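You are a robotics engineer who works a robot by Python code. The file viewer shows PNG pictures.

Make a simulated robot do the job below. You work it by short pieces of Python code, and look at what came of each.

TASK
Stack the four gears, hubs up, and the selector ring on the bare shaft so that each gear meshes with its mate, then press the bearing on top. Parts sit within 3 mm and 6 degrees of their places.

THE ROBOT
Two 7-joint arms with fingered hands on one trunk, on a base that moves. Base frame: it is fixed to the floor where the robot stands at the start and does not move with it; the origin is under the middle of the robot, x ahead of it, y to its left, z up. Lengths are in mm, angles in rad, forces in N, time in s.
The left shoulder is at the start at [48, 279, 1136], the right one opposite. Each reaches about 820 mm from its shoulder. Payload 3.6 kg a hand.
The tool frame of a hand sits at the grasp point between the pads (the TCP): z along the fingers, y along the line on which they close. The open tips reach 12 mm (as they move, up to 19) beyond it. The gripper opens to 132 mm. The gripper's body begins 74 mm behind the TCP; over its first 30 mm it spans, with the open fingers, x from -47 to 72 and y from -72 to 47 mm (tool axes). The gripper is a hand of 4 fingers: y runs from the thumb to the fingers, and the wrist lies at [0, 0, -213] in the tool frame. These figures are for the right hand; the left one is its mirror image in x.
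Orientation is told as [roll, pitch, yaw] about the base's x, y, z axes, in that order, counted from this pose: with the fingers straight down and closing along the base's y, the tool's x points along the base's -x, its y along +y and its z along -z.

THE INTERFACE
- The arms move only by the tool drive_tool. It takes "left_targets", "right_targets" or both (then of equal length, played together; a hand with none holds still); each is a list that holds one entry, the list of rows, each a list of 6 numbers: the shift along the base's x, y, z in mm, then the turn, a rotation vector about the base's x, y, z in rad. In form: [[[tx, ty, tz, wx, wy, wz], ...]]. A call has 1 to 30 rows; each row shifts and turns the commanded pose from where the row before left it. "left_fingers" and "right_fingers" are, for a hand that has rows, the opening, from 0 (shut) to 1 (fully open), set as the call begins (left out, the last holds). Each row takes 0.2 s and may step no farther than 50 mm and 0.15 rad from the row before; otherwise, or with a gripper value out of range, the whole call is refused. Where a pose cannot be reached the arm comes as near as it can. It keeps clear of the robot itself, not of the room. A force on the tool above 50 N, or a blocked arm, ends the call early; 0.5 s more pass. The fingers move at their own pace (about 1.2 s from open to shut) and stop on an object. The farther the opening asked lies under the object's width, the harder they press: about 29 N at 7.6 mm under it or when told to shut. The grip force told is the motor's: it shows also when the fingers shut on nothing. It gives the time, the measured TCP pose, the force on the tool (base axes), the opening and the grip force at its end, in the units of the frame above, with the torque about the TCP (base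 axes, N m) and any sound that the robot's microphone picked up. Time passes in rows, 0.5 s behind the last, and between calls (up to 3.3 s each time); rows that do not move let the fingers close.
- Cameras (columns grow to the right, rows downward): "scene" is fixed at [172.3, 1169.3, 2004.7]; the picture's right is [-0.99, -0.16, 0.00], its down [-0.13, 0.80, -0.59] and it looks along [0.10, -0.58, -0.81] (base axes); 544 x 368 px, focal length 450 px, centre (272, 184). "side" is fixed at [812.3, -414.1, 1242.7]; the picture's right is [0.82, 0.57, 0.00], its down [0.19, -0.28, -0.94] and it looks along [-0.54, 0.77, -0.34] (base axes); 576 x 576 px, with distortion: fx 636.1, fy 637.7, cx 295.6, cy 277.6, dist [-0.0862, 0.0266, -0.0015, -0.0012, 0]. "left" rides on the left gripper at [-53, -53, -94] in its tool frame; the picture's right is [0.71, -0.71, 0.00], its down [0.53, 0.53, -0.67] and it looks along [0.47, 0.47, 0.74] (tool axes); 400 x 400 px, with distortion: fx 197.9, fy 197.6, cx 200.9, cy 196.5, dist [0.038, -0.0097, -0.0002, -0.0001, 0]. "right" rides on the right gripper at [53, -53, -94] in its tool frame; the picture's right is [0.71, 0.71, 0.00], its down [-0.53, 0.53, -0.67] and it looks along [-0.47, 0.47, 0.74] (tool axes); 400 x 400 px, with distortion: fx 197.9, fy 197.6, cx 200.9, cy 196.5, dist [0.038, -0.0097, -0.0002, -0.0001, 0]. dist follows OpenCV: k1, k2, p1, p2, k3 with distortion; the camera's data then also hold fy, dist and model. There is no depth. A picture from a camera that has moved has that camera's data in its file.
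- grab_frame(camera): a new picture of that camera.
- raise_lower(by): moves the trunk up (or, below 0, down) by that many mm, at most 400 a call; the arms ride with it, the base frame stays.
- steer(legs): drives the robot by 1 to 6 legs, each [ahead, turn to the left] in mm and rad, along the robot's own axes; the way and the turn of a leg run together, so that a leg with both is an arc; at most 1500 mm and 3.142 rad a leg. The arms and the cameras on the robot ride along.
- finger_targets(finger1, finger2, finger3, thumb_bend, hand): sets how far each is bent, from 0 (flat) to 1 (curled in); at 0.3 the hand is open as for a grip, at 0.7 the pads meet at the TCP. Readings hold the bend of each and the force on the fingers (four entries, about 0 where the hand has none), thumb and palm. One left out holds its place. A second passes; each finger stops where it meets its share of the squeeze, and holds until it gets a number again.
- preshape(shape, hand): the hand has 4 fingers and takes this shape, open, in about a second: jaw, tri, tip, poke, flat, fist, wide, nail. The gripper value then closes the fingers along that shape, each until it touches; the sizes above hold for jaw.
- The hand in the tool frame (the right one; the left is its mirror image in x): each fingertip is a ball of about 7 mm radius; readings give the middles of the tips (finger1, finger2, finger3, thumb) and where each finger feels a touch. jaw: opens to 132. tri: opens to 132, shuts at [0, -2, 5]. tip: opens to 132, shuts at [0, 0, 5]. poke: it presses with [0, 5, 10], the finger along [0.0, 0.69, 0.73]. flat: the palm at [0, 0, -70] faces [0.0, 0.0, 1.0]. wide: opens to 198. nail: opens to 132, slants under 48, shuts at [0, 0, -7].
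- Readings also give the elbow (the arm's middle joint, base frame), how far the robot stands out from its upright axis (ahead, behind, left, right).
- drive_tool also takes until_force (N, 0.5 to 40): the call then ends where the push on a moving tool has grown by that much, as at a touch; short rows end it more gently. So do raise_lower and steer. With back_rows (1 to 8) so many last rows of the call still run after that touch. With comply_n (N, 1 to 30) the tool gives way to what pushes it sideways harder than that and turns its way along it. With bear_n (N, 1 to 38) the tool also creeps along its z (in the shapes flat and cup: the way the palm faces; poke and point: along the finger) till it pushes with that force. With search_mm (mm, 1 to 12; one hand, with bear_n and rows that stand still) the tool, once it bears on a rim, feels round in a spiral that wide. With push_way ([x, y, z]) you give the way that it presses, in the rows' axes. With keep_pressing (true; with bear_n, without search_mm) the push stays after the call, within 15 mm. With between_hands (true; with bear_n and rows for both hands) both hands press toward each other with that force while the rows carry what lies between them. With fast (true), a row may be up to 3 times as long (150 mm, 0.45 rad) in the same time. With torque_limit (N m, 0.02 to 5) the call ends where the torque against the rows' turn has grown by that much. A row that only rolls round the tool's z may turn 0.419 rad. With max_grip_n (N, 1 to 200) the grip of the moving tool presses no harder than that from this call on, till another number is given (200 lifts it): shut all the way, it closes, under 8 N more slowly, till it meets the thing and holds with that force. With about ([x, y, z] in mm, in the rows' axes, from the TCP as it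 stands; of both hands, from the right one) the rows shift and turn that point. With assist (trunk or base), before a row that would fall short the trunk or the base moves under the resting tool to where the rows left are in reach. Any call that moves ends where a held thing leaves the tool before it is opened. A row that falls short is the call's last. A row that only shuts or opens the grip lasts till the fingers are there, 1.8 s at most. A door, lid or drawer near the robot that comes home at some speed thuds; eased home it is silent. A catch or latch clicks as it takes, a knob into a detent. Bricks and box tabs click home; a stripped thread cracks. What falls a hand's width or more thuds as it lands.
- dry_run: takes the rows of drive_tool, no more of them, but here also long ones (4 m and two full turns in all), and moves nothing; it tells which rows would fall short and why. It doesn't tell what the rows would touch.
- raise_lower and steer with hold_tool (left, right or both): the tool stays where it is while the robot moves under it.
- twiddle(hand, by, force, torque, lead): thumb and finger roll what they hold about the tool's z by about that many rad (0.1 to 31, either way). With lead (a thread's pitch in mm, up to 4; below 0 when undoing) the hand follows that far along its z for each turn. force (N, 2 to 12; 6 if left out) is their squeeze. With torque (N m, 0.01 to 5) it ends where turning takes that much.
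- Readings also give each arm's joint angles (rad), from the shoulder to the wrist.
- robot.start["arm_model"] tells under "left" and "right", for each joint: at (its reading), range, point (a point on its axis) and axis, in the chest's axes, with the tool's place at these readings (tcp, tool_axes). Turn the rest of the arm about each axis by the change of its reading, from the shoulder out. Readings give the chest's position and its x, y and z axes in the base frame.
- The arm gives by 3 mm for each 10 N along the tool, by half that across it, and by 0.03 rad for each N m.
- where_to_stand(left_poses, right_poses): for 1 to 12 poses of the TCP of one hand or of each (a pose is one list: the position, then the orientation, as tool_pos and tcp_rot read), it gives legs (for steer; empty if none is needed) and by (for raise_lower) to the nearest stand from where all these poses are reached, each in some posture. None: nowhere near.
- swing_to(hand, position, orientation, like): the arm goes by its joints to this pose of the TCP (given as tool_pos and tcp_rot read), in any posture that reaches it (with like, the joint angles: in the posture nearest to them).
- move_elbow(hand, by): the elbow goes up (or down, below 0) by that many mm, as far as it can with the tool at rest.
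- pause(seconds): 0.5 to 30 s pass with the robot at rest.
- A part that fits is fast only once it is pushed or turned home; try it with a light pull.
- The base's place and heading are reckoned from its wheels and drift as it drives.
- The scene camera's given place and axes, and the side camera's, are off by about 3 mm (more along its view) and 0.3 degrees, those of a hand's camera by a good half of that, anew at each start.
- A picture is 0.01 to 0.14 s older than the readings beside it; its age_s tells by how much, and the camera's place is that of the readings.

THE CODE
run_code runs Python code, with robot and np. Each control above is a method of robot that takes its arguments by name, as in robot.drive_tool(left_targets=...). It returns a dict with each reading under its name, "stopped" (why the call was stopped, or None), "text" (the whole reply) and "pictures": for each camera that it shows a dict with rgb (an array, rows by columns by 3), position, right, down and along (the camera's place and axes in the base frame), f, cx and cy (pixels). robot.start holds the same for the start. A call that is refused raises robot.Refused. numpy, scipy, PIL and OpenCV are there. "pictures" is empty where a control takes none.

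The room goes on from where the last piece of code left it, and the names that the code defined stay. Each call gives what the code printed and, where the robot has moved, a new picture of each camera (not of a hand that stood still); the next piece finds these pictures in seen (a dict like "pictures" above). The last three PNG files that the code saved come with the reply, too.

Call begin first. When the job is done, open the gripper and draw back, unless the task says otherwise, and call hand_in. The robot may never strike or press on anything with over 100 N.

Request:
begin()

```text
The code runs in /workdir/runs/start0.
time_s: 0.0
left_tool_pos: [335.5, 445.0, 1149.9]
left_tcp_rot: [0.0, -0.002, -0.001]
left_wrist_force: [-0.3, 0.0, 0.7]
left_ft_torque: [-0.02, -0.01, 0.0]
left_opening: 132.1
left_grasp_force: 0.0
left_shape: jaw
left_bend: [0.3, 0.3, 0.3, 0.3]
left_finger forces: [0.1, 0.0, 0.0, 0.0, 0.0, 0.0]
left_fingertips: [[-72.7, -0.5, 5.5], [-0.6, 73.2, 5.1], [73.3, 0.1, 4.3], [-0.2, -72.6, 4.2]]
left_joint angles: [1.258, 1.751, -0.613, 1.871, -1.115, 2.012, -0.962]
left_elbow: [110.6, 572.7, 1231.7]
right_tool_pos: [353.5, 6.9, 1146.0]
right_tcp_rot: [0.001, 0.002, -0.001]
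right_wrist_force: [0.2, -1.1, 0.3]
right_ft_torque: [0.06, -0.01, 0.02]
right_opening: 131.9
right_grasp_force: 0.1
right_shape: jaw
right_bend: [0.3, 0.3, 0.3, 0.3]
right_finger forces: [0.0, 0.0, 0.0, 0.0, 0.1, 0.0]
right_fingertips: [[72.0, 0.0, 4.4], [0.0, 72.8, 4.3], [-71.9, 0.3, 4.9], [1.0, -72.2, 5.5]]
right_joint angles: [1.827, 0.389, -0.833, 1.564, 1.826, -2.011, 0.093]
right_elbow: [347.6, -253.2, 1230.1]
trunk travel left (down, up): [-400.0, 276.0]
robot x, y, heading: [1.8, -0.4, 0.002]
stands out: [434.0, 250.0, 640.0, 343.0]
chest position: [9.5, -1.2, 1122.8]
chest axes: [[0.9992, 0.0, -0.0388], [0.0, 1.0, -0.0001], [0.0388, 0.0001, 0.9992]]
at 0 s; pictures: scene, right, left, side
```

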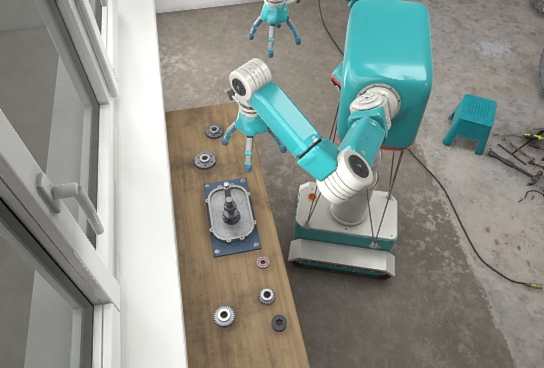

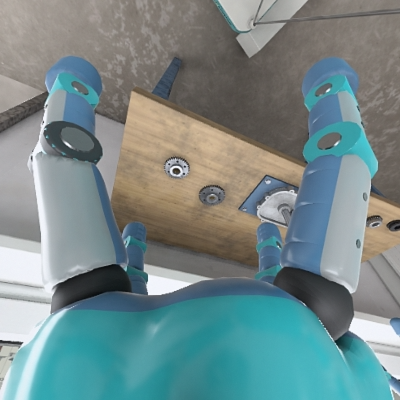

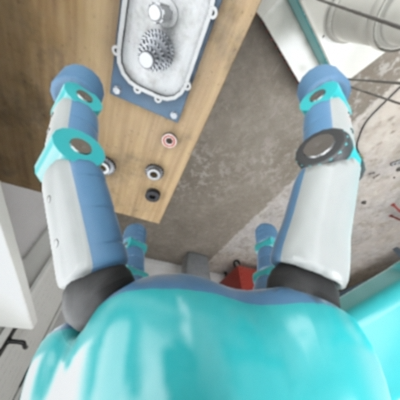

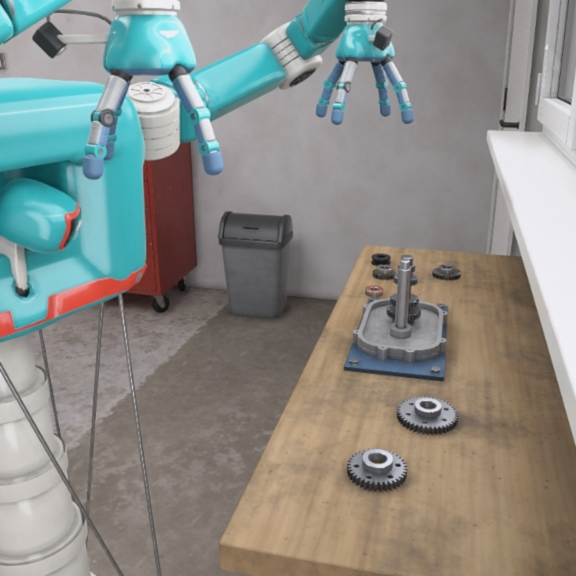

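```python
import numpy as np, cv2, os
from PIL import Image
print(robot.start.keys())
P=robot.start['pictures']
for k,v in P.items():
    print(k,{a:b for a,b in v.items() if a!='rgb'})
print(robot.start['arm_model'])
def crop(p,x0,y0,x1,y1,s,name):
    im=Image.fromarray(p['rgb'][y0:y1,x0:x1]).resize((int((x1-x0)*s),int((y1-y0)*s)),Image.BICUBIC); im.save(name)
crop(P['side'],320,230,500,510,4,'a.png')
crop(P['scene'],170,100,320,350,4,'b.png')
print(os.listdir('.'))
```

```text
dict_keys(['stopped', 'text', 'time_s', 'left_tool_pos', 'left_tcp_rot', 'left_wrist_force', 'left_ft_torque', 'left_opening', 'left_grasp_force', 'left_shape', 'left_bend', 'left_finger forces', 'left_fingertips', 'left_joint angles', 'left_elbow', 'right_tool_pos', 'right_tcp_rot', 'right_wrist_force', 'right_ft_torque', 'right_opening', 'right_grasp_force', 'right_shape', 'right_bend', 'right_finger forces', 'right_fingertips', 'right_joint angles', 'right_elbow', 'trunk travel left (down, up)', 'robot x, y, heading', 'stands out', 'chest position', 'chest axes', 'pictures', 'arm_model'])
scene {'position': array([ 172.3, 1169.3, 2004.7]), 'right': array([-0.9863, -0.1648,  0.    ]), 'down': array([-0.1332,  0.7975, -0.5885]), 'along': array([ 0.097 , -0.5804, -0.8085]), 'f': 449.6, 'cx': 272.0, 'cy': 184.0, 'age_s': 0.084}
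right {'position': array([ 300.4,  -44.2, 1238.5]), 'right': array([-7.086e-01,  7.056e-01, -2.000e-04]), 'down': array([0.5247, 0.5271, 0.6684]), 'along': array([ 0.4717,  0.4735, -0.7438]), 'f': 197.9, 'cx': 200.9, 'cy': 196.5, 'fy': 197.6, 'dist': array([ 0.038 , -0.0097, -0.0002, -0.0001,  0.    ]), 'model': 'radial', 'age_s': 0.098}
left {'position': array([ 388.1,  393.6, 1243. ]), 'right': array([-0.7063, -0.7079, -0.0015]), 'down': array([-0.5275,  0.5247,  0.6681]), 'along': array([-0.4722,  0.4727, -0.744 ]), 'f': 197.9, 'cx': 200.9, 'cy': 196.5, 'fy': 197.6, 'dist': array([ 0.038 , -0.0097, -0.0002, -0.0001,  0.    ]), 'model': 'radial', 'age_s': 0.084}
side {'position': array([ 812.3, -414.1, 1242.7]), 'right': array([0.8204, 0.5718, 0.    ]), 'down': array([ 0.1939, -0.2782, -0.9408]), 'along': array([-0.5379,  0.7718, -0.3391]), 'f': 636.1, 'cx': 295.6, 'cy': 277.6, 'fy': 637.7, 'dist': array([-0.0862,  0.0266, -0.0015, -0.0012,  0.    ]), 'model': 'radial', 'age_s': 0.115}
{'left': {'at': [1.25891, 1.75039, -0.61279, 1.87117, -1.11544, 2.01167, -0.96185], 'range': [[-1.15192, 2.96706], [-0.40143, 2.56563], [-2.56563, 2.56563], [0.03491, 2.51327], [-2.86234, 2.86234], [-2.00713, 2.00713], [-3.00197, 3.00197]], 'point': [[19.1, 214.5, 1.5], [38.2, 278.4, 14.8], [48.9, 368.2, 39.0], [97.0, 570.6, 111.6], [173.8, 547.5, 165.6], [315.7, 446.2, 254.7], [317.8, 446.2, 199.8]], 'axis': [[0.0002, -0.9553, -0.2956], [0.3062, -0.2813, 0.9095], [-0.1141, -0.9593, -0.2583], [0.597, 0.1416, -0.7896], [-0.7247, 0.5173, -0.4552], [0.5715, 0.8203, 0.0223], [-0.0389, -0.0001, 0.9992]], 'slides': [False, False, False, False, False, False, False], 'tcp': [324.0, 446.3, 42.0], 'tool_axes': [[-0.9992, -0.0001, -0.0389], [-0.0001, 1.0, 0.0001], [0.0389, 0.0001, -0.9992]]}, 'right':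 {'at': [1.82753, 0.38868, -0.8327, 1.56329, 1.82544, -2.01062, 0.09338], 'range': [[-1.15192, 2.96706], [-0.40143, 2.56563], [-2.56563, 2.56563], [0.03491, 2.51327], [-2.86234, 2.86234], [-2.00713, 2.00713], [-3.00197, 3.00197]], 'point': [[19.1, -214.7, 1.5], [38.5, -275.2, 25.6], [128.7, -276.2, 50.7], [335.9, -252.0, 121.6], [354.7, -169.5, 168.2], [335.0, 7.0, 250.8], [337.1, 7.0, 195.9]], 'axis': [[-0.0002, -0.9554, 0.2955], [0.2546, -0.2858, -0.9239], [0.9632, -0.0099, 0.2685], [-0.2461, -0.4334, 0.8669], [-0.1007, 0.901, 0.4219], [0.9949, 0.0932, 0.0384], [0.0386, -0.0004, -0.9993]], 'slides': [False, False, False, False, False, False, False], 'tcp': [343.2, 6.9, 38.1], 'tool_axes': [[-0.9993, 0.0001, -0.0386], [0.0001, 1.0, -0.0004], [0.0386, -0.0004, -0.9993]]}}
['now.json', '.link', '.new', 'a.png', '.mark', '.shown', 'printed.txt', 'pics', 'b.png']
at 0 s; pictures: a.png, b.png
```

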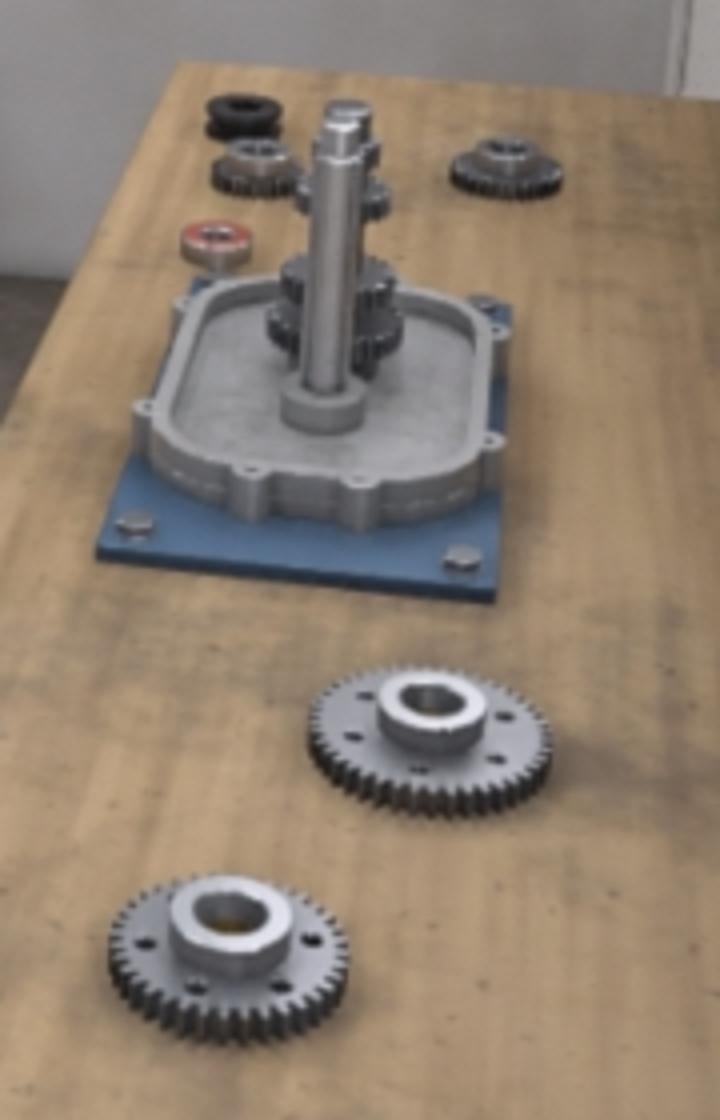

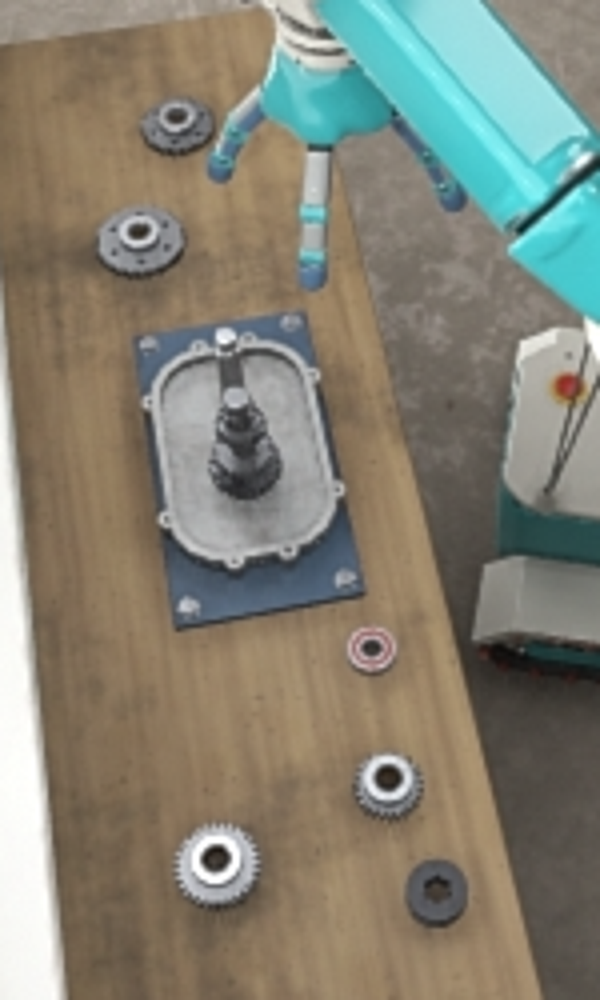

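```python
def K(p): return np.array([[p['f'],0,p['cx']],[0,p.get('fy',p['f']),p['cy']],[0,0,1.]])
def Dd(p): return np.array(p.get('dist',np.zeros(5)),float)
def Rm(p):
    R=np.array([p['right'],p['down'],p['along']],float)
    U,_,Vt=np.linalg.svd(R); return U@Vt
def ray(p,u,v):
    n=cv2.undistortPoints(np.array([[[u,v]]],float),K(p),Dd(p))[0,0]
    d=Rm(p).T@np.array([n[0],n[1],1.]); return np.array(p['position'],float),d/np.linalg.norm(d)
def proj(p,X):
    X=np.atleast_2d(np.array(X,float)); c=(X-p['position'])@Rm(p).T
    uv,_=cv2.projectPoints(c.reshape(-1,1,3),np.zeros(3),np.zeros(3),K(p),Dd(p)); return uv.reshape(-1,2)
def tri(obs):
    A=np.zeros((3,3));b=np.zeros(3)
    for p,u,v in obs:
        o,d=ray(p,u,v); M=np.eye(3)-np.outer(d,d); A+=M;b+=M@o
    X=np.linalg.solve(A,b)
    return X,[np.round(proj(p,X)[0]-[u,v],1) for p,u,v in obs]
def onz(p,u,v,z):
    o,d=ray(p,u,v); return o+d*(z-o[2])/d[2]
def A(u,v): return (P['side'],320+(u+.5)/4-.5,230+(v+.5)/4-.5)
def B(u,v): return (P['scene'],170+(u+.5)/4-.5,100+(v+.5)/4-.5)
for n,a,b in [('g_near',(231,912),(176,115)),('g_big',(432,699),(138,231)),('shaft',(340,124),(226,338)),('mate',(349,108),(236,399)),('bearing',(216,236),(371,647)),('gsmall',(258,148),(387,777)),('g2',(506,147),(215,857)),('ring',(243,104),(437,888)),('bolt1',(135,520),(291,321)),('bolt2',(461,555),(149,344)),('platecorner',(97,546),(304,312)),('pc2',(496,588),(135,337))]:
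    X,e=tri([A(*a),B(*b)]); print(n,X.round(1),e)
```

```text
g_near [556.8 113.7 825.4] [array([2.8, 0.4]), array([ 0.8, -0.2])]
g_big [556.2 248.9 824.8] [array([2.7, 0.3]), array([ 1. , -0.2])]
shaft [429.6 427.6 941.7] [array([1.8, 0.2]), array([ 0.9, -0.2])]
mate [412.4 473.1 932.8] [array([1.8, 0.2]), array([ 1. , -0.2])]
bearing [294.  593.1 815.4] [array([1.6, 0.3]), array([ 1. , -0.3])]
gsmall [264.3 692.9 825.5] [array([1.7, 0.2]), array([ 1.2, -0.4])]
g2 [368.  767.7 825.7] [array([1.8, 0.1]), array([ 1.3, -0.3])]
ring [218.8 762.6 822.1] [array([1.4, 0.2]), array([ 1.1, -0.3])]
bolt1 [410.8 314.7 817.2] [array([2.2, 0.4]), array([ 0.9, -0.3])]
bolt2 [519.9 357.2 817.3] [array([2.3, 0.2]), array([ 1. , -0.2])]
platecorner [403.6 299.5 811.1] [array([2. , 0.4]), array([ 0.8, -0.3])]
pc2 [535.5 349.4 812.5] [array([1.5, 0.1]), array([ 0.6, -0.1])]
at 0 s; pictures: none, as the robot has not moved
```

```python
from scipy.spatial.transform import Rotation as Rot
for uv in [(221,545),(365,247),(523,256),(576,480)]: print('bench side',onz(P['side'],*uv,803).round())
for uv in [(236,102),(165,111),(310,367),(188,367)]: print('bench scene',onz(P['scene'],*uv,803).round())
def plane(p,a,b):
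    o,d1=ray(p,*a);_,d2=ray(p,*b);n=np.cross(d1,d2);return n/np.linalg.norm(n),o
n1,o1=plane(P['side'],(487,133),(575,385)); n2,o2=plane(P['scene'],(156,20),(187,360))
for y in (0,300,600,900):
    print('sill',np.linalg.solve(np.array([n1,n2,[0,1,0]]),[n1@o1,n2@o2,y]).round())
R0=np.diag([-1.,1,-1])
def rpy2R(r): return Rot.from_euler('xyz',r).as_matrix()@R0
def R2rpy(R): return Rot.from_matrix(R@R0).as_euler('xyz')
S={'last':robot.start}
def upd(r):
    S['last']={**S['last'],**r}; return r
def pose(h):
    r=S['last']; return np.array(r[h+'_tool_pos'],float),rpy2R(r[h+'_tcp_rot'])
def rows_to(h,pos,R=None,step=40,rstep=0.12,frm=None):
    p,Rc=frm if frm is not None else pose(h)
    d=np.array(pos,float)-p
    w=np.zeros(3) if R is None else Rot.from_matrix(R@Rc.T).as_rotvec()
    n=int(max(1,np.ceil(np.linalg.norm(d)/step),np.ceil(np.linalg.norm(w)/rstep)))
    return [list(map(float,np.r_[d/n,w/n]))]*n
def brief(h,r=None):
    r=r or S['last']
    print(h,'t',r['time_s'],'pos',r[h+'_tool_pos'],'rot',r[h+'_tcp_rot'],'F',r[h+'_wrist_force'],'T',r[h+'_ft_torque'],'open',r[h+'_opening'],'grip',r[h+'_grasp_force'],'stopped',r.get('stopped'))
for n,X in dict(shaft=[430,428,860],shafthi=[430,428,1000],gnear=[557,114,820],gbig=[556,249,820],bear=[294,593,815],gs=[264,693,820],g2=[368,768,820],ring=[219,763,815]).items():
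    r=robot.dry_run(left_targets=[rows_to('left',X,R0)]); print(n,r['text'])
```

```text
bench side [484. -67. 803.]
bench side [128. 854. 803.]
bench side [ 458. 1001.  803.]
bench side [742. 226. 803.]
bench scene [516. -52. 803.]
bench scene [768.  39. 803.]
bench scene [126. 860. 803.]
bench scene [433. 911. 803.]
sill [ 755.    0. 1030.]
sill [ 640.  300. 1028.]
sill [ 524.  600. 1026.]
sill [ 408.  900. 1024.]
shaft every row is in reach
left fingertips at the last pose, as now bent (base frame): [[502.0, 430.0, 857.0], [429.0, 503.0, 857.0], [356.0, 429.0, 857.0], [429.0, 357.0, 857.0]]
shafthi every row is in reach
left fingertips at the last pose, as now bent (base frame): [[502.0, 429.0, 997.0], [429.0, 502.0, 997.0], [356.0, 429.0, 997.0], [429.0, 356.0, 997.0]]
gnear every row is in reach
left fingertips at the last pose, as now bent (base frame): [[628.0, 115.0, 816.0], [555.0, 188.0, 817.0], [482.0, 115.0, 817.0], [555.0, 42.0, 817.0]]
gbig every row is in reach
left fingertips at the last pose, as now bent (base frame): [[628.0, 251.0, 817.0], [555.0, 324.0, 817.0], [482.0, 251.0, 817.0], [555.0, 178.0, 817.0]]
bear every row is in reach
left fingertips at the last pose, as now bent (base frame): [[365.0, 594.0, 812.0], [292.0, 667.0, 812.0], [219.0, 594.0, 812.0], [292.0, 521.0, 812.0]]
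gs every row is in reach
left fingertips at the last pose, as now bent (base frame): [[336.0, 694.0, 817.0], [263.0, 767.0, 817.0], [190.0, 694.0, 817.0], [263.0, 621.0, 817.0]]
g2 every row is in reach
left fingertips at the last pose, as now bent (base frame): [[440.0, 769.0, 817.0], [367.0, 842.0, 817.0], [294.0, 769.0, 817.0], [367.0, 696.0, 817.0]]
ring every row is in reach
left fingertips at the last pose, as now bent (base frame): [[291.0, 764.0, 812.0], [218.0, 837.0, 812.0], [145.0, 764.0, 812.0], [218.0, 691.0, 812.0]]
at 0 s; pictures: scene, side
```

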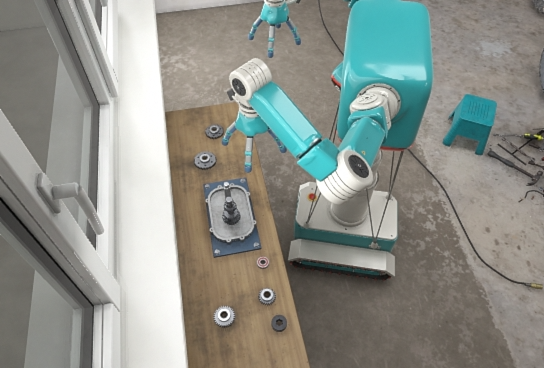

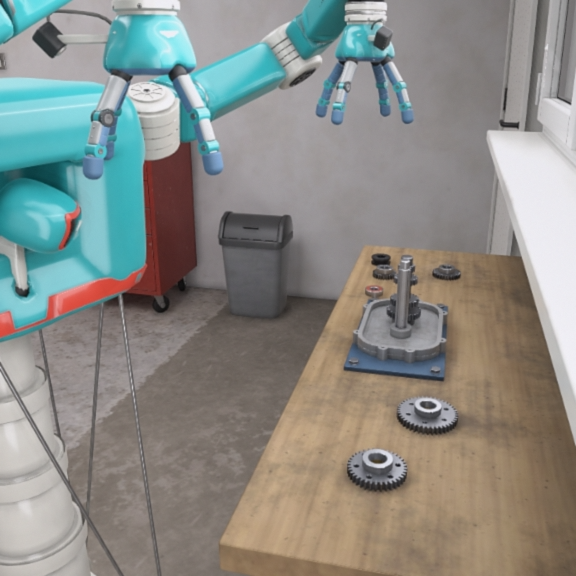

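```python
CAM={}
for h in ('left','right'):
    p,R=pose(h); c=P[h]
    CAM[h]=(R.T@(c['position']-p), Rm(c)@R)  # pos in tool, rows=cam axes in tool
    print(h,CAM[h][0].round(1),CAM[h][1].round(3))
def lookpose(h,C,T,off,roll):
    # camera at C; target T appears off rad above the picture's centre; roll=0: picture upside down (hand from above)
    C=np.array(C,float);d=np.array(T,float)-C;d/=np.linalg.norm(d)
    dn=np.array([0,0,1.])-d*d[2];dn/=np.linalg.norm(dn)
    dn=Rot.from_rotvec(d*roll).apply(dn)
    al=d*np.cos(off)+dn*np.sin(off); dw=dn*np.cos(off)-d*np.sin(off); rt=np.cross(dw,al)
    Rc=np.array([rt,dw,al]); R=Rc.T@CAM[h][1]
    return C-R@CAM[h][0],R
T=np.array([423,445,885.])
for hd in (25,40):
  for roll in (0,0.8,1.57):
    C=T-220*np.array([np.cos(np.radians(hd)),np.sin(np.radians(hd)),0])+[0,0,50]
    p,R=lookpose('right',C,T,0.35,roll)
    print(hd,roll,p.round(),R2rpy(R).round(2),'z',R[:,2].round(2),'wrist',(p-213*R[:,2]).round())
    print(robot.dry_run(right_targets=[rows_to('right',p,R,step=60,rstep=0.2)])['text'])
```

```text
left [-52.8 -51.3 -93. ] [[ 0.706 -0.709  0.   ]
 [ 0.527  0.524 -0.669]
 [ 0.474  0.472  0.743]]
right [ 53.2 -51.1 -92.4] [[ 0.709  0.705  0.002]
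 [-0.523  0.528 -0.669]
 [-0.473  0.473  0.743]]
25 0 [331. 400. 943.] [ 0.8  -0.62 -0.62] z [ 0.74  0.35 -0.57] wrist [ 173.  326. 1064.]
right hand would fall short: row 4, 5, 6, 7, 8 (row 4: the arm would meet the robot's body; short by 34.0 mm and 0.087 rad; no clear posture reaches the last pose from here; with assist the robot looks for a place from which the rows are in reach)
right fingertips at the last pose, as now bent (base frame): [[287.0, 436.0, 899.0], [340.0, 461.0, 983.0], [382.0, 368.0, 983.0], [330.0, 343.0, 898.0]]
25 0.8 [339. 378. 932.] [ 1.09  0.11 -0.88] z [ 0.65  0.6  -0.46] wrist [ 200.  250. 1029.]
right hand would fall short: row 6, 7, 8 (row 6: the arm would meet the robot's body; short by 43.0 mm and 0.14 rad; no clear posture reaches the last pose from here; with assist the robot looks for a place from which the rows are in reach)
right fingertips at the last pose, as now bent (base frame): [[297.0, 437.0, 938.0], [372.0, 397.0, 994.0], [388.0, 326.0, 923.0], [312.0, 365.0, 866.0]]
25 1.57 [338. 368. 908.] [ 1.26  0.85 -0.98] z [ 0.66  0.72 -0.2 ] wrist [197. 214. 952.]
right hand would fall short: row 9, 10, 11 (row 9: the arm would meet the robot's body; short by 9.0 mm and 0.052 rad; no clear posture reaches the last pose from here; with assist the robot looks for a place from which the rows are in reach)
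right fingertips at the last pose, as now bent (base frame): [[315.0, 411.0, 962.0], [388.0, 341.0, 954.0], [368.0, 332.0, 854.0], [294.0, 402.0, 862.0]]
40 0 [346. 378. 943.] [ 0.8  -0.62 -0.36] z [ 0.63  0.53 -0.57] wrist [ 212.  265. 1064.]
right hand would fall short: row 5, 6, 7, 8 (row 5: the arm would meet the robot's body; short by 45.0 mm and 0.087 rad; no clear posture reaches the last pose from here; with assist the robot looks for a place from which the rows are in reach)
right fingertips at the last pose, as now bent (base frame): [[293.0, 401.0, 899.0], [338.0, 438.0, 983.0], [403.0, 360.0, 983.0], [359.0, 322.0, 898.0]]
40 0.8 [359. 358. 932.] [ 1.09  0.11 -0.62] z [ 0.48  0.75 -0.46] wrist [ 258.  198. 1029.]
right hand would fall short: row 6, 7 (row 6: the arm would meet the robot's body; short by 24.0 mm and 0.07 rad; no clear posture reaches the last pose from here; with assist the robot looks for a place from which the rows are in reach)
right fingertips at the last pose, as now bent (base frame): [[303.0, 404.0, 938.0], [386.0, 385.0, 994.0], [419.0, 320.0, 923.0], [336.0, 339.0, 866.0]]
40 1.57 [361. 348. 908.] [ 1.26  0.85 -0.72] z [ 0.45  0.87 -0.2 ] wrist [264. 164. 952.]
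right hand would fall short: row 10 (row 10: the arm would meet the robot's body; short by 31.0 mm and 0.14 rad; no clear posture reaches the last pose from here; with assist the robot looks for a place from which the rows are in reach)
right fingertips at the last pose, as now bent (base frame): [[327.0, 385.0, 962.0], [416.0, 336.0, 953.0], [398.0, 322.0, 854.0], [309.0, 371.0, 862.0]]
at 0 s; pictures: scene, side
```

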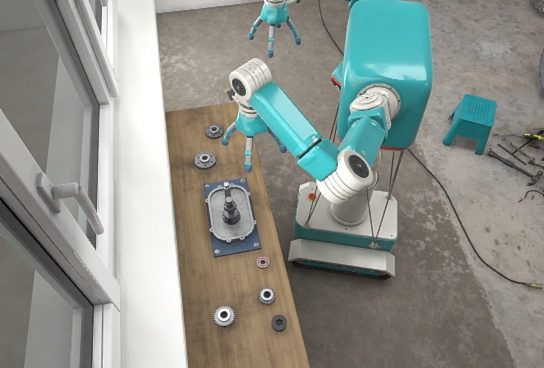

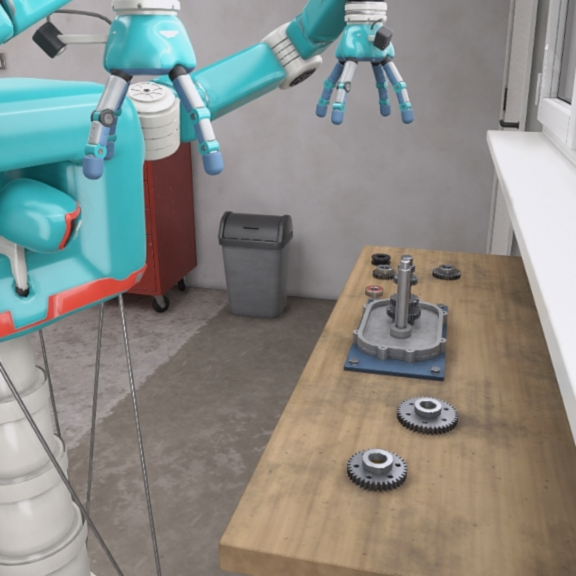

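```python
for hd,roll,dist,dz in ((21,0,190,70),(21,-0.8,190,70),(21,-1.57,190,70),(0,-0.8,190,70),(-20,-0.8,190,70),(150,0,130,130),(190,0,110,130)):
    C=T-dist*np.array([np.cos(np.radians(hd)),np.sin(np.radians(hd)),0])+[0,0,dz]
    p,R=lookpose('left',C,T,0.35,roll)
    print(hd,roll,p.round(),R2rpy(R).round(2),'z',R[:,2].round(2),'wrist',(p-213*R[:,2]).round())
    print(robot.dry_run(left_targets=[rows_to('left',p,R,step=60,rstep=0.2)])['text'])
```

```text
21 0 [356. 420. 947.] [ 0.66  0.55 -1.8 ] z [ 0.69  0.27 -0.67] wrist [ 208.  364. 1090.]
left hand would fall short: row 8, 9, 10, 11 (row 8: joint 4, 6 at its end (1 is at the shoulder); short by 14.0 mm and 0.14 rad; the last pose is in reach with the trunk moved by 100.0 mm; with assist the robot looks for a place from which the rows are in reach)
left fingertips at the last pose, as now bent (base frame): [[344.0, 362.0, 908.0], [408.0, 386.0, 984.0], [371.0, 483.0, 984.0], [307.0, 458.0, 908.0]]
21 -0.8 [344. 441. 937.] [ 0.96 -0.14 -1.44] z [ 0.82  0.03 -0.57] wrist [ 168.  435. 1057.]
left hand would fall short: row 6, 7, 8, 9 (row 6: joint 2, 4 at its end (1 is at the shoulder); short by 18.0 mm and 0.14 rad; the last pose is in reach with the trunk moved by 50.0 mm; with assist the robot looks for a place from which the rows are in reach)
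left fingertips at the last pose, as now bent (base frame): [[356.0, 371.0, 946.0], [387.0, 457.0, 995.0], [337.0, 515.0, 926.0], [306.0, 429.0, 876.0]]
21 -1.57 [333. 446. 915.] [ 1.06 -0.85 -1.21] z [ 0.95 -0.04 -0.32] wrist [131. 454. 983.]
left hand would fall short: row 4, 5, 6, 7 (row 4: joint 4 at its end (1 is at the shoulder); short by 23.0 mm and 0.14 rad; another posture of the arm reaches the last pose; with assist the robot looks for a place from which the rows are in reach)
left fingertips at the last pose, as now bent (base frame): [[353.0, 403.0, 970.0], [353.0, 505.0, 957.0], [319.0, 492.0, 860.0], [320.0, 390.0, 873.0]]
0 -0.8 [348. 470. 937.] [ 0.96 -0.14 -1.81] z [ 0.78 -0.27 -0.57] wrist [ 181.  527. 1057.]
every row is in reach
left fingertips at the last pose, as now bent (base frame): [[333.0, 400.0, 946.0], [393.0, 468.0, 995.0], [367.0, 540.0, 926.0], [308.0, 472.0, 876.0]]
-20 -0.8 [361. 494. 937.] [ 0.96 -0.14 -2.16] z [ 0.64 -0.52 -0.57] wrist [ 224.  604. 1057.]
left hand would fall short: row 10, 11, 12 (row 10: joint 2, 7 at its end (1 is at the shoulder); short by 15.0 mm and 0.14 rad; another posture of the arm reaches the last pose; with assist the robot looks for a place from which the rows are in reach)
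left fingertips at the last pose, as now bent (base frame): [[323.0, 433.0, 946.0], [402.0, 477.0, 996.0], [403.0, 553.0, 927.0], [323.0, 509.0, 877.0]]
150 0 [445. 431. 958.] [0.29 0.28 0.3 ] z [-0.34  0.2  -0.92] wrist [ 517.  390. 1154.]
every row is in reach
left fingertips at the last pose, as now bent (base frame): [[509.0, 455.0, 935.0], [426.0, 502.0, 976.0], [375.0, 413.0, 976.0], [457.0, 365.0, 935.0]]
190 0 [434. 446. 950.] [0.23 0.22 0.98] z [-0.31 -0.05 -0.95] wrist [ 500.  458. 1152.]
every row is in reach
left fingertips at the last pose, as now bent (base frame): [[470.0, 507.0, 931.0], [374.0, 490.0, 963.0], [392.0, 388.0, 964.0], [488.0, 405.0, 931.0]]
at 0 s; pictures: scene, side
```

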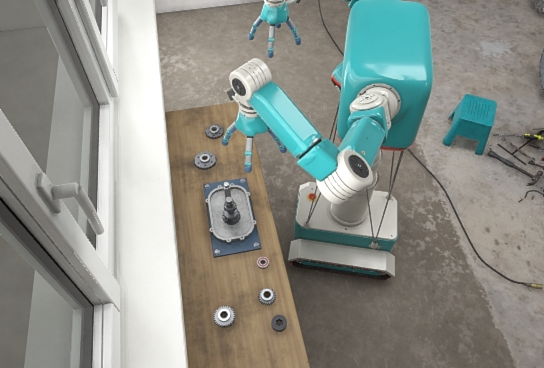

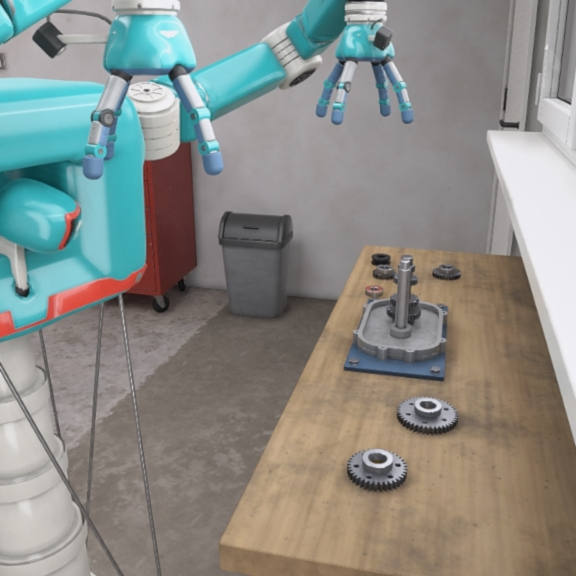

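```python
def drive(h,rows,**kw):
    r=None
    for i in range(0,len(rows),30):
        r=upd(robot.drive_tool(**{h+'_targets':[rows[i:i+30]]},**kw))
        if r['stopped']: break
    return r
def goto(h,pos,R=None,step=30,rstep=0.12,q=False,**kw):
    r=drive(h,rows_to(h,pos,R,step,rstep),**kw)
    if not q: brief(h)
    return r
def big(p,name,s=2.5,box=None,flip=False):
    im=p['rgb']
    if box: im=im[box[1]:box[3],box[0]:box[2]]
    if flip: im=im[::-1,::-1]
    Image.fromarray(np.ascontiguousarray(im)).resize((int(im.shape[1]*s),int(im.shape[0]*s)),Image.BICUBIC).save(name)
def grab(c):
    r=robot.grab_frame(camera=c); return r['pictures'][c]
C=T-195*np.array([1,0,0])+[0,0,70]
p,R=lookpose('left',C,T,0.35,-0.8)
r=goto('left',p,R); print(r['text'])
V={}
V['l1']=grab('left'); big(V['l1'],'a.png',5,(100,20,300,220),True)
```

```text
left t 4.5 pos [343.1, 473.2, 937.9] rot [0.966, -0.134, -1.805] F [-0.5, 0.3, -0.2] T [0.0, -0.04, 0.01] open 132.1 grip 0.1 stopped None
time_s: 4.5
left_tool_pos: [343.1, 473.2, 937.9]
left_tcp_rot: [0.966, -0.134, -1.805]
left_wrist_force: [-0.5, 0.3, -0.2]
left_ft_torque: [0.0, -0.04, 0.01]
left_opening: 132.1
left_grasp_force: 0.1
left_shape: jaw
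left_bend: [0.3, 0.3, 0.3, 0.3]
left_finger forces: [0.0, 0.0, 0.1, 0.0, 0.1, 0.1]
left_fingertips: [[-72.7, -0.5, 5.5], [-0.6, 73.2, 5.1], [73.3, 0.1, 4.3], [-0.2, -72.6, 4.2]]
left_joint angles: [1.375, 2.293, -2.04, 2.325, -2.534, -0.082, -2.155]
left_elbow: [-51.3, 555.8, 1237.4]
right_tool_pos: [353.7, 6.7, 1146.0]
right_tcp_rot: [0.001, 0.002, -0.001]
right_wrist_force: [-0.4, -0.3, -0.1]
right_ft_torque: [0.03, -0.01, 0.01]
right_opening: 131.9
right_grasp_force: 0.0
right_shape: jaw
right_bend: [0.3, 0.3, 0.3, 0.3]
right_finger forces: [0.0, 0.1, 0.0, 0.0, 0.1, 0.0]
right_fingertips: [[72.0, 0.0, 4.4], [0.0, 72.8, 4.3], [-71.9, 0.3, 4.9], [1.0, -72.2, 5.5]]
right_joint angles: [1.826, 0.389, -0.833, 1.566, 1.826, -2.011, 0.094]
right_elbow: [347.6, -253.2, 1230.1]
left joints allow a turn about the tool's z of: [1.047, -5.76]
trunk travel left (down, up): [-400.0, 276.0]
robot x, y, heading: [1.8, -0.4, 0.002]
stands out: [434.0, 250.0, 622.0, 343.0]
chest position: [9.3, -1.2, 1122.8]
chest axes: [[0.9993, 0.0, -0.0386], [0.0, 1.0, -0.0001], [0.0386, 0.0001, 0.9993]]
at 4 s; pictures: scene, left, side, a.png
```

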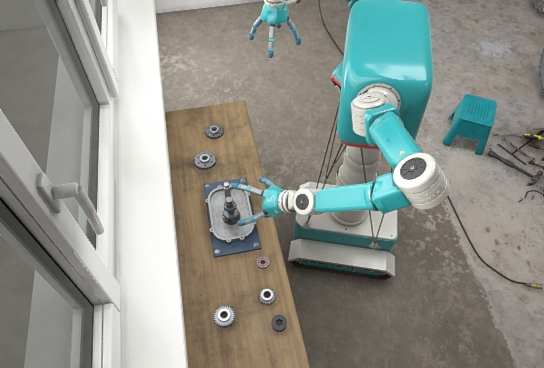

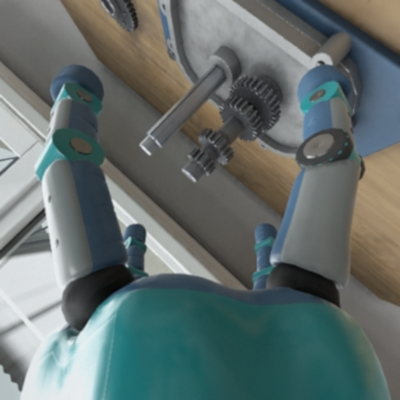

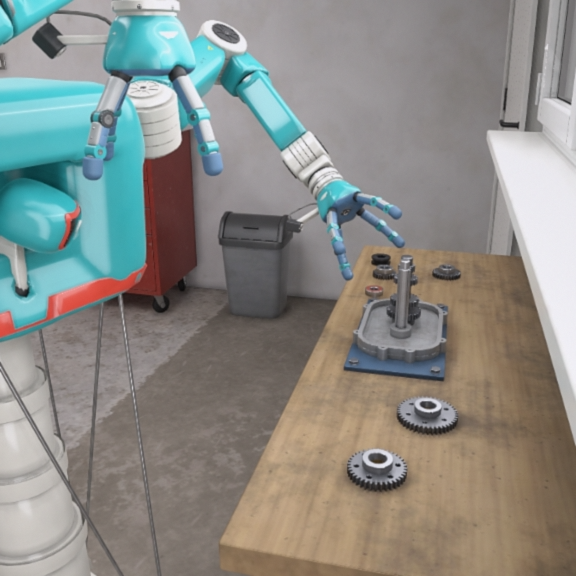

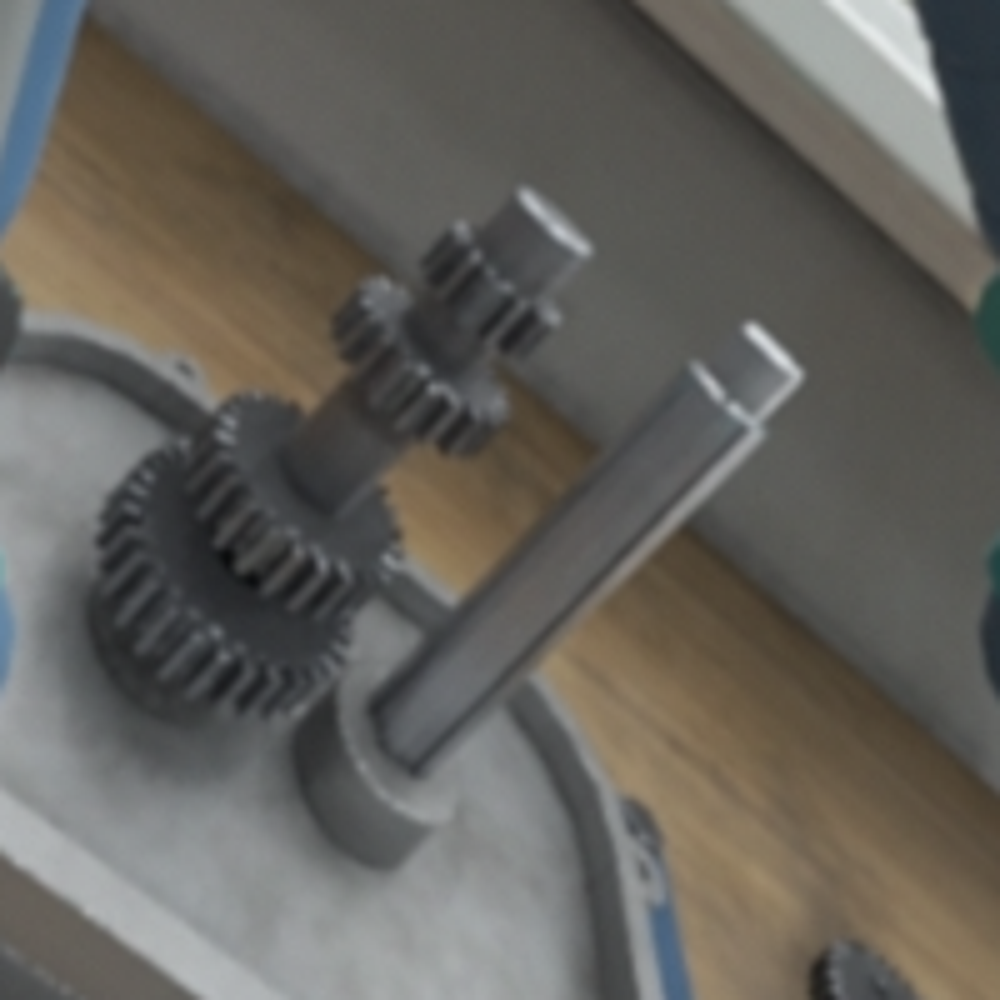

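```python
from PIL import ImageDraw
def ortho(p,O,ex,ey,xr,yr,s=6,grid=10,name=None,gain=None):
    O=np.array(O,float);ex=np.array(ex,float);ey=np.array(ey,float)
    xs=np.arange(xr[0],xr[1],1/s);ys=np.arange(yr[1],yr[0],-1/s)
    X=O+xs[None,:,None]*ex+ys[:,None,None]*ey
    c=(X.reshape(-1,3)-p['position'])@Rm(p).T
    x=c[:,0]/c[:,2];y=c[:,1]/c[:,2];k=Dd(p);r2=x*x+y*y;f=1+k[0]*r2+k[1]*r2*r2+k[4]*r2**3
    xd=x*f+2*k[2]*x*y+k[3]*(r2+2*x*x);yd=y*f+k[2]*(r2+2*y*y)+2*k[3]*x*y
    u=(p['f']*xd+p['cx']).reshape(len(ys),-1).astype(np.float32);v=(p.get('fy',p['f'])*yd+p['cy']).reshape(len(ys),-1).astype(np.float32)
    im=cv2.remap(np.ascontiguousarray(p['rgb']),u,v,cv2.INTER_CUBIC)
    if gain: im=(255*(im/255.)**gain).astype(np.uint8)
    raw=im.copy()
    I=Image.fromarray(im);d=ImageDraw.Draw(I)
    if grid:
        gx=np.arange(np.ceil(xr[0]/grid)*grid,xr[1],grid);gy=np.arange(np.ceil(yr[0]/grid)*grid,yr[1],grid)
        for a in gx:
            d.text(((a-xr[0])*s+1,0),'%g'%a,fill=(255,255,0))
            for b in gy:
                U,W=(a-xr[0])*s,(yr[1]-b)*s; d.line([U-2,W,U+2,W],fill=(0,255,0));d.line([U,W-2,U,W+2],fill=(0,255,0))
        for b in gy: d.text((0,(yr[1]-b)*s-5),'%g'%b,fill=(255,255,0))
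    if name: I.save(name)
    return I
def cat(ims,name):
    W=sum(i.width for i in ims);H=max(i.height for i in ims);o=Image.new('RGB',(W,H));x=0
    for i in ims:o.paste(i,(x,0));x+=i.width
    o.save(name)
SH=np.array([429.6,427.6]); EL=np.array([-0.36,0.933,0]); EN=np.array([0.933,0.36,0]); EZ=np.array([0,0,1.])
ortho(V['l1'],[*SH,0],-EL,EZ,(-90,40),(800,960),6,10,'a.png',0.7)
d=np.r_[SH-P['side']['position'][:2],0];d/=np.linalg.norm(d)
ortho(P['side'],[*SH,0],np.cross(d,EZ),EZ,(-50,50),(800,960),6,10,'b.png',0.8)
```

```text
at 4 s; pictures: a.png, b.png
```

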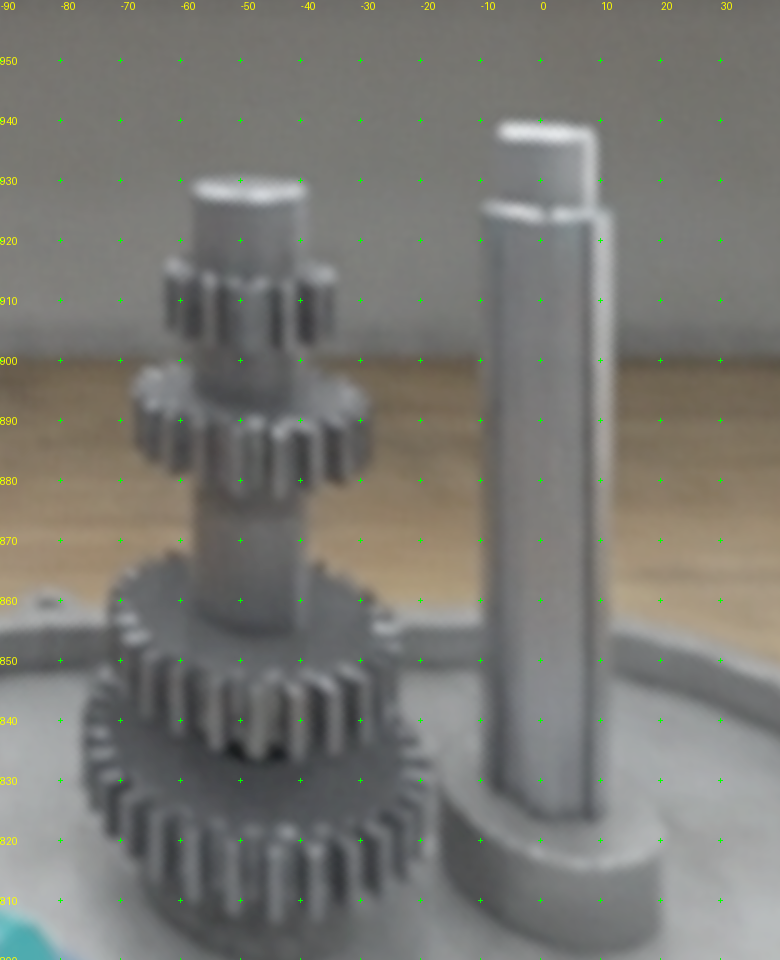

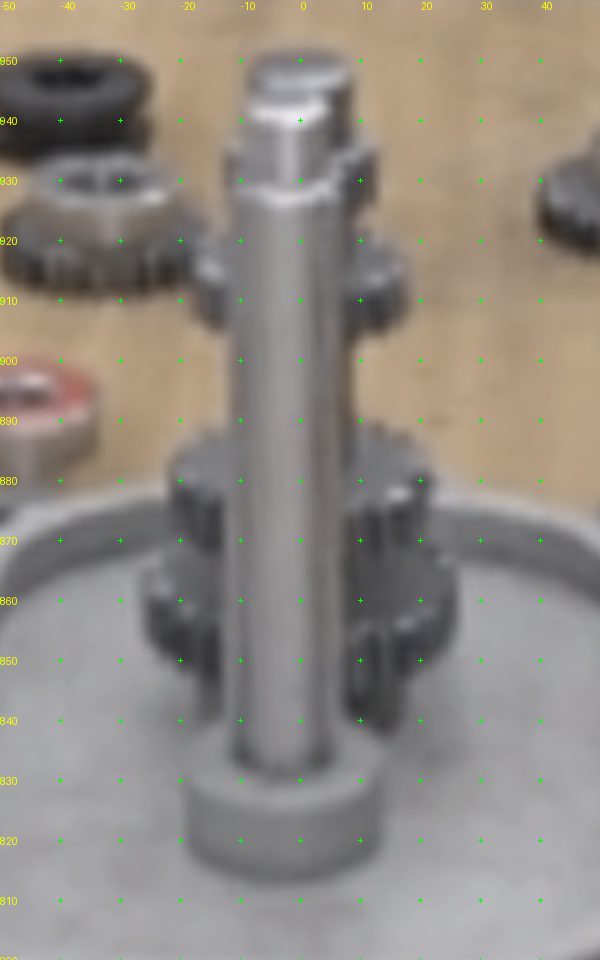

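```python
def Ryaw(y): return rpy2R([0,0,y])
print(robot.dry_run(right_targets=[rows_to('right',[557,114,870],Ryaw(0.5))])['text'])
p,R=pose('left')
r=goto('left',p+[-10,0,70],R)
r=goto('left',[420,440,1000],Ryaw(-1.2))
r=goto('left',[429.6,427.6,965],Ryaw(-1.2))
V['l2']=grab('left')
ortho(V['l2'],[*SH,925],[1,0,0],[0,1,0],(-40,40),(-40,70),8,10,'a.png')
print(r['left_joint angles'])
```

```text
right hand would fall short: row 7, 8, 9 (row 7: the arm would meet the robot's body; short by 7.0 mm and 0.017 rad; no clear posture reaches the last pose from here; it does with the base 100.0 mm ahead and 0.0 to the left and the trunk moved by -150.0; it does with the tool turned by [0.244, -0.454, 0.0] rad about the base axes; with assist the robot looks for a place from which the rows are in reach)
right fingertips at the last pose, as now bent (base frame): [[494.0, 79.0, 866.0], [522.0, 177.0, 866.0], [620.0, 149.0, 866.0], [592.0, 50.0, 866.0]]
left t 5.6 pos [331.9, 471.3, 1007.5] rot [0.965, -0.133, -1.801] F [0.2, -0.2, 0.4] T [0.0, 0.01, -0.02] open 132.1 grip 0.0 stopped None
left t 6.9 pos [360.1, 462.2, 1004.4] rot [0.659, -0.161, -1.601] F [-0.5, 0.6, 0.1] T [0.02, 0.05, 0.01] open 132.1 grip 0.1 stopped None
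left t 7.5 pos [362.0, 462.8, 1002.5] rot [0.65, -0.163, -1.599] F [-0.2, 0.0, -0.1] T [0.01, 0.02, 0.02] open 132.1 grip 0.0 stopped None
[0.176, 2.564, -0.728, 2.314, -2.798, -0.166, -1.117]
at 7 s; pictures: scene, left, side, a.png
```

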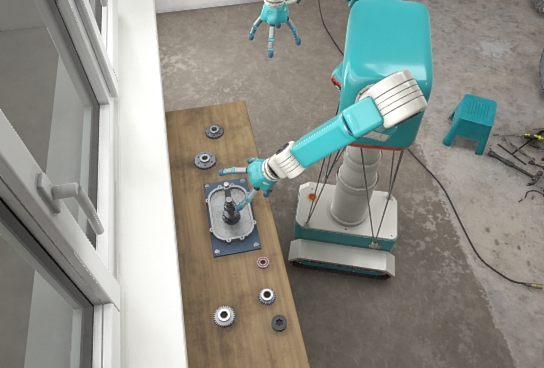

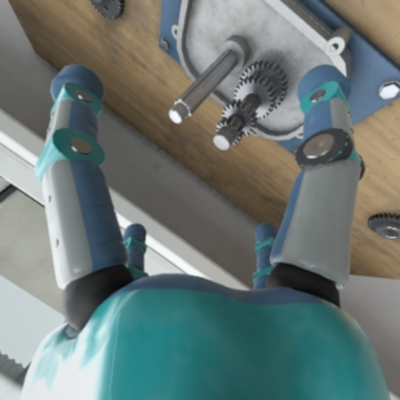

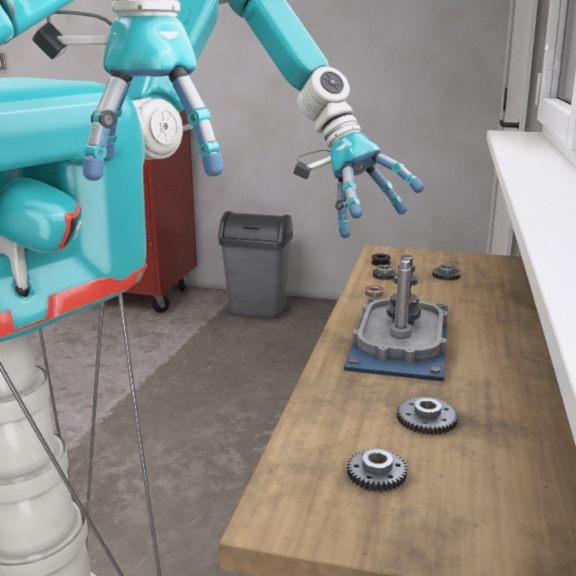

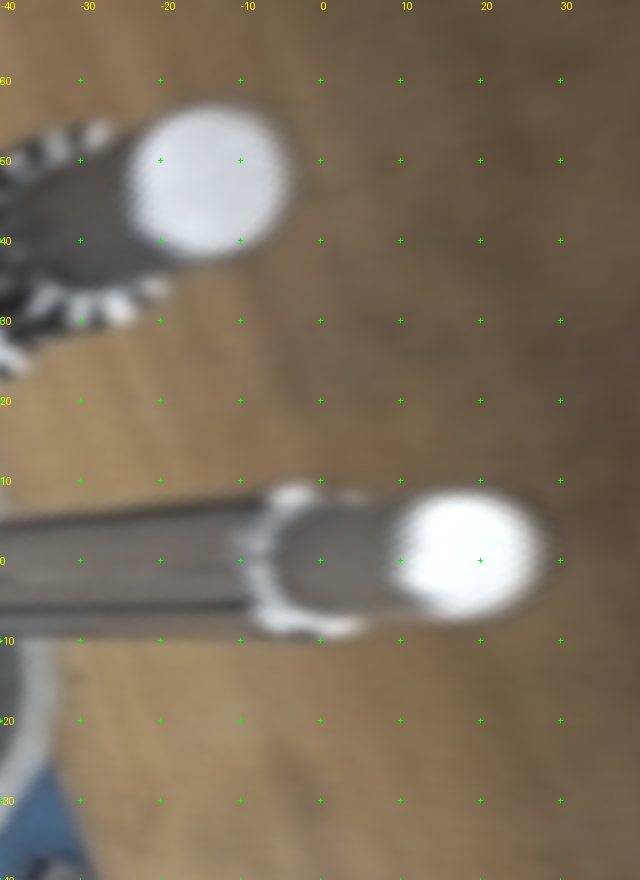

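```python
r=upd(robot.raise_lower(by=100)); brief('left')
r=upd(robot.swing_to(hand='left',position=[335.5,445,1220],orientation=[0,0,0],like=robot.start['left_joint angles'])); print(r['text'])
for uv in [(288,262),(293,240),(394,254),(392,276),(300,185),(397,198)]: print(uv,onz(P['scene'],*uv,100).round(),onz(P['scene'],*uv,250).round())
print(robot.where_to_stand(left_poses=[[429,428,870,0,0,-0.5],[429,428,980,0,0,-0.5],[368,768,820,0,0,0],[219,763,815,0,0,0]],right_poses=[[429,428,870,0,0,1.0],[429,428,980,0,0,1.0],[557,114,820,0,0,0.5],[556,249,820,0,0,0.5]])['text'])
```

```text
left t 9.3 pos [361.7, 462.1, 1101.5] rot [0.646, -0.162, -1.599] F [-0.5, 0.4, -0.1] T [-0.02, 0.0, -0.01] open 132.1 grip 0.0 stopped None
time_s: 12.9
left_tool_pos: [335.6, 445.1, 1220.9]
left_tcp_rot: [0.0, -0.002, 0.003]
left_wrist_force: [0.5, -0.5, 0.2]
left_ft_torque: [0.05, 0.01, -0.01]
left_opening: 132.1
left_grasp_force: 0.1
left_shape: jaw
left_bend: [0.3, 0.3, 0.3, 0.3]
left_finger forces: [0.0, 0.0, 0.0, 0.0, 0.0, 0.1]
left_fingertips: [[-72.7, -0.5, 5.5], [-0.6, 73.2, 5.1], [73.3, 0.1, 4.3], [-0.2, -72.6, 4.2]]
left_joint angles: [1.134, 1.756, -0.613, 1.922, -1.148, 1.913, -0.972]
left_elbow: [98.5, 573.4, 1327.1]
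right_tool_pos: [354.0, 6.7, 1245.6]
right_tcp_rot: [0.001, 0.002, -0.001]
right_wrist_force: [-0.3, -0.1, 0.3]
right_ft_torque: [0.01, -0.02, 0.0]
right_opening: 131.9
right_grasp_force: 0.0
right_shape: jaw
right_bend: [0.3, 0.3, 0.3, 0.3]
right_finger forces: [0.1, 0.0, 0.0, 0.1, 0.0, 0.0]
right_fingertips: [[72.0, 0.0, 4.4], [0.0, 72.8, 4.3], [-71.9, 0.3, 4.9], [1.0, -72.2, 5.5]]
right_joint angles: [1.796, 0.38, -0.84, 1.545, 1.813, -2.007, 0.07]
right_elbow: [343.2, -253.3, 1330.6]
trunk travel left (down, up): [-500.0, 176.0]
robot x, y, heading: [1.8, -0.4, 0.002]
stands out: [435.0, 255.0, 644.0, 343.0]
chest position: [3.2, 0.9, 1223.9]
chest axes: [[0.9999, 0.0, -0.0106], [0.0, 1.0, 0.0], [0.0106, 0.0, 0.9999]]
(288, 262) [253. 232. 100.] [247. 306. 250.]
(293, 240) [246. 114. 100.] [241. 197. 250.]
(394, 254) [-233.  109.  100.] [-201.  193.  250.]
(392, 276) [-224.  224.  100.] [-193.  298.  250.]
(300, 185) [ 255. -216.  100.] [ 249. -107.  250.]
(397, 198) [-246. -216.  100.] [-213. -107.  250.]
legs: [[0.0, 1.107], [335.4, 0.0], [0.0, -1.107]]
by: 0.0
at 13 s; pictures: scene, right, left, side
```

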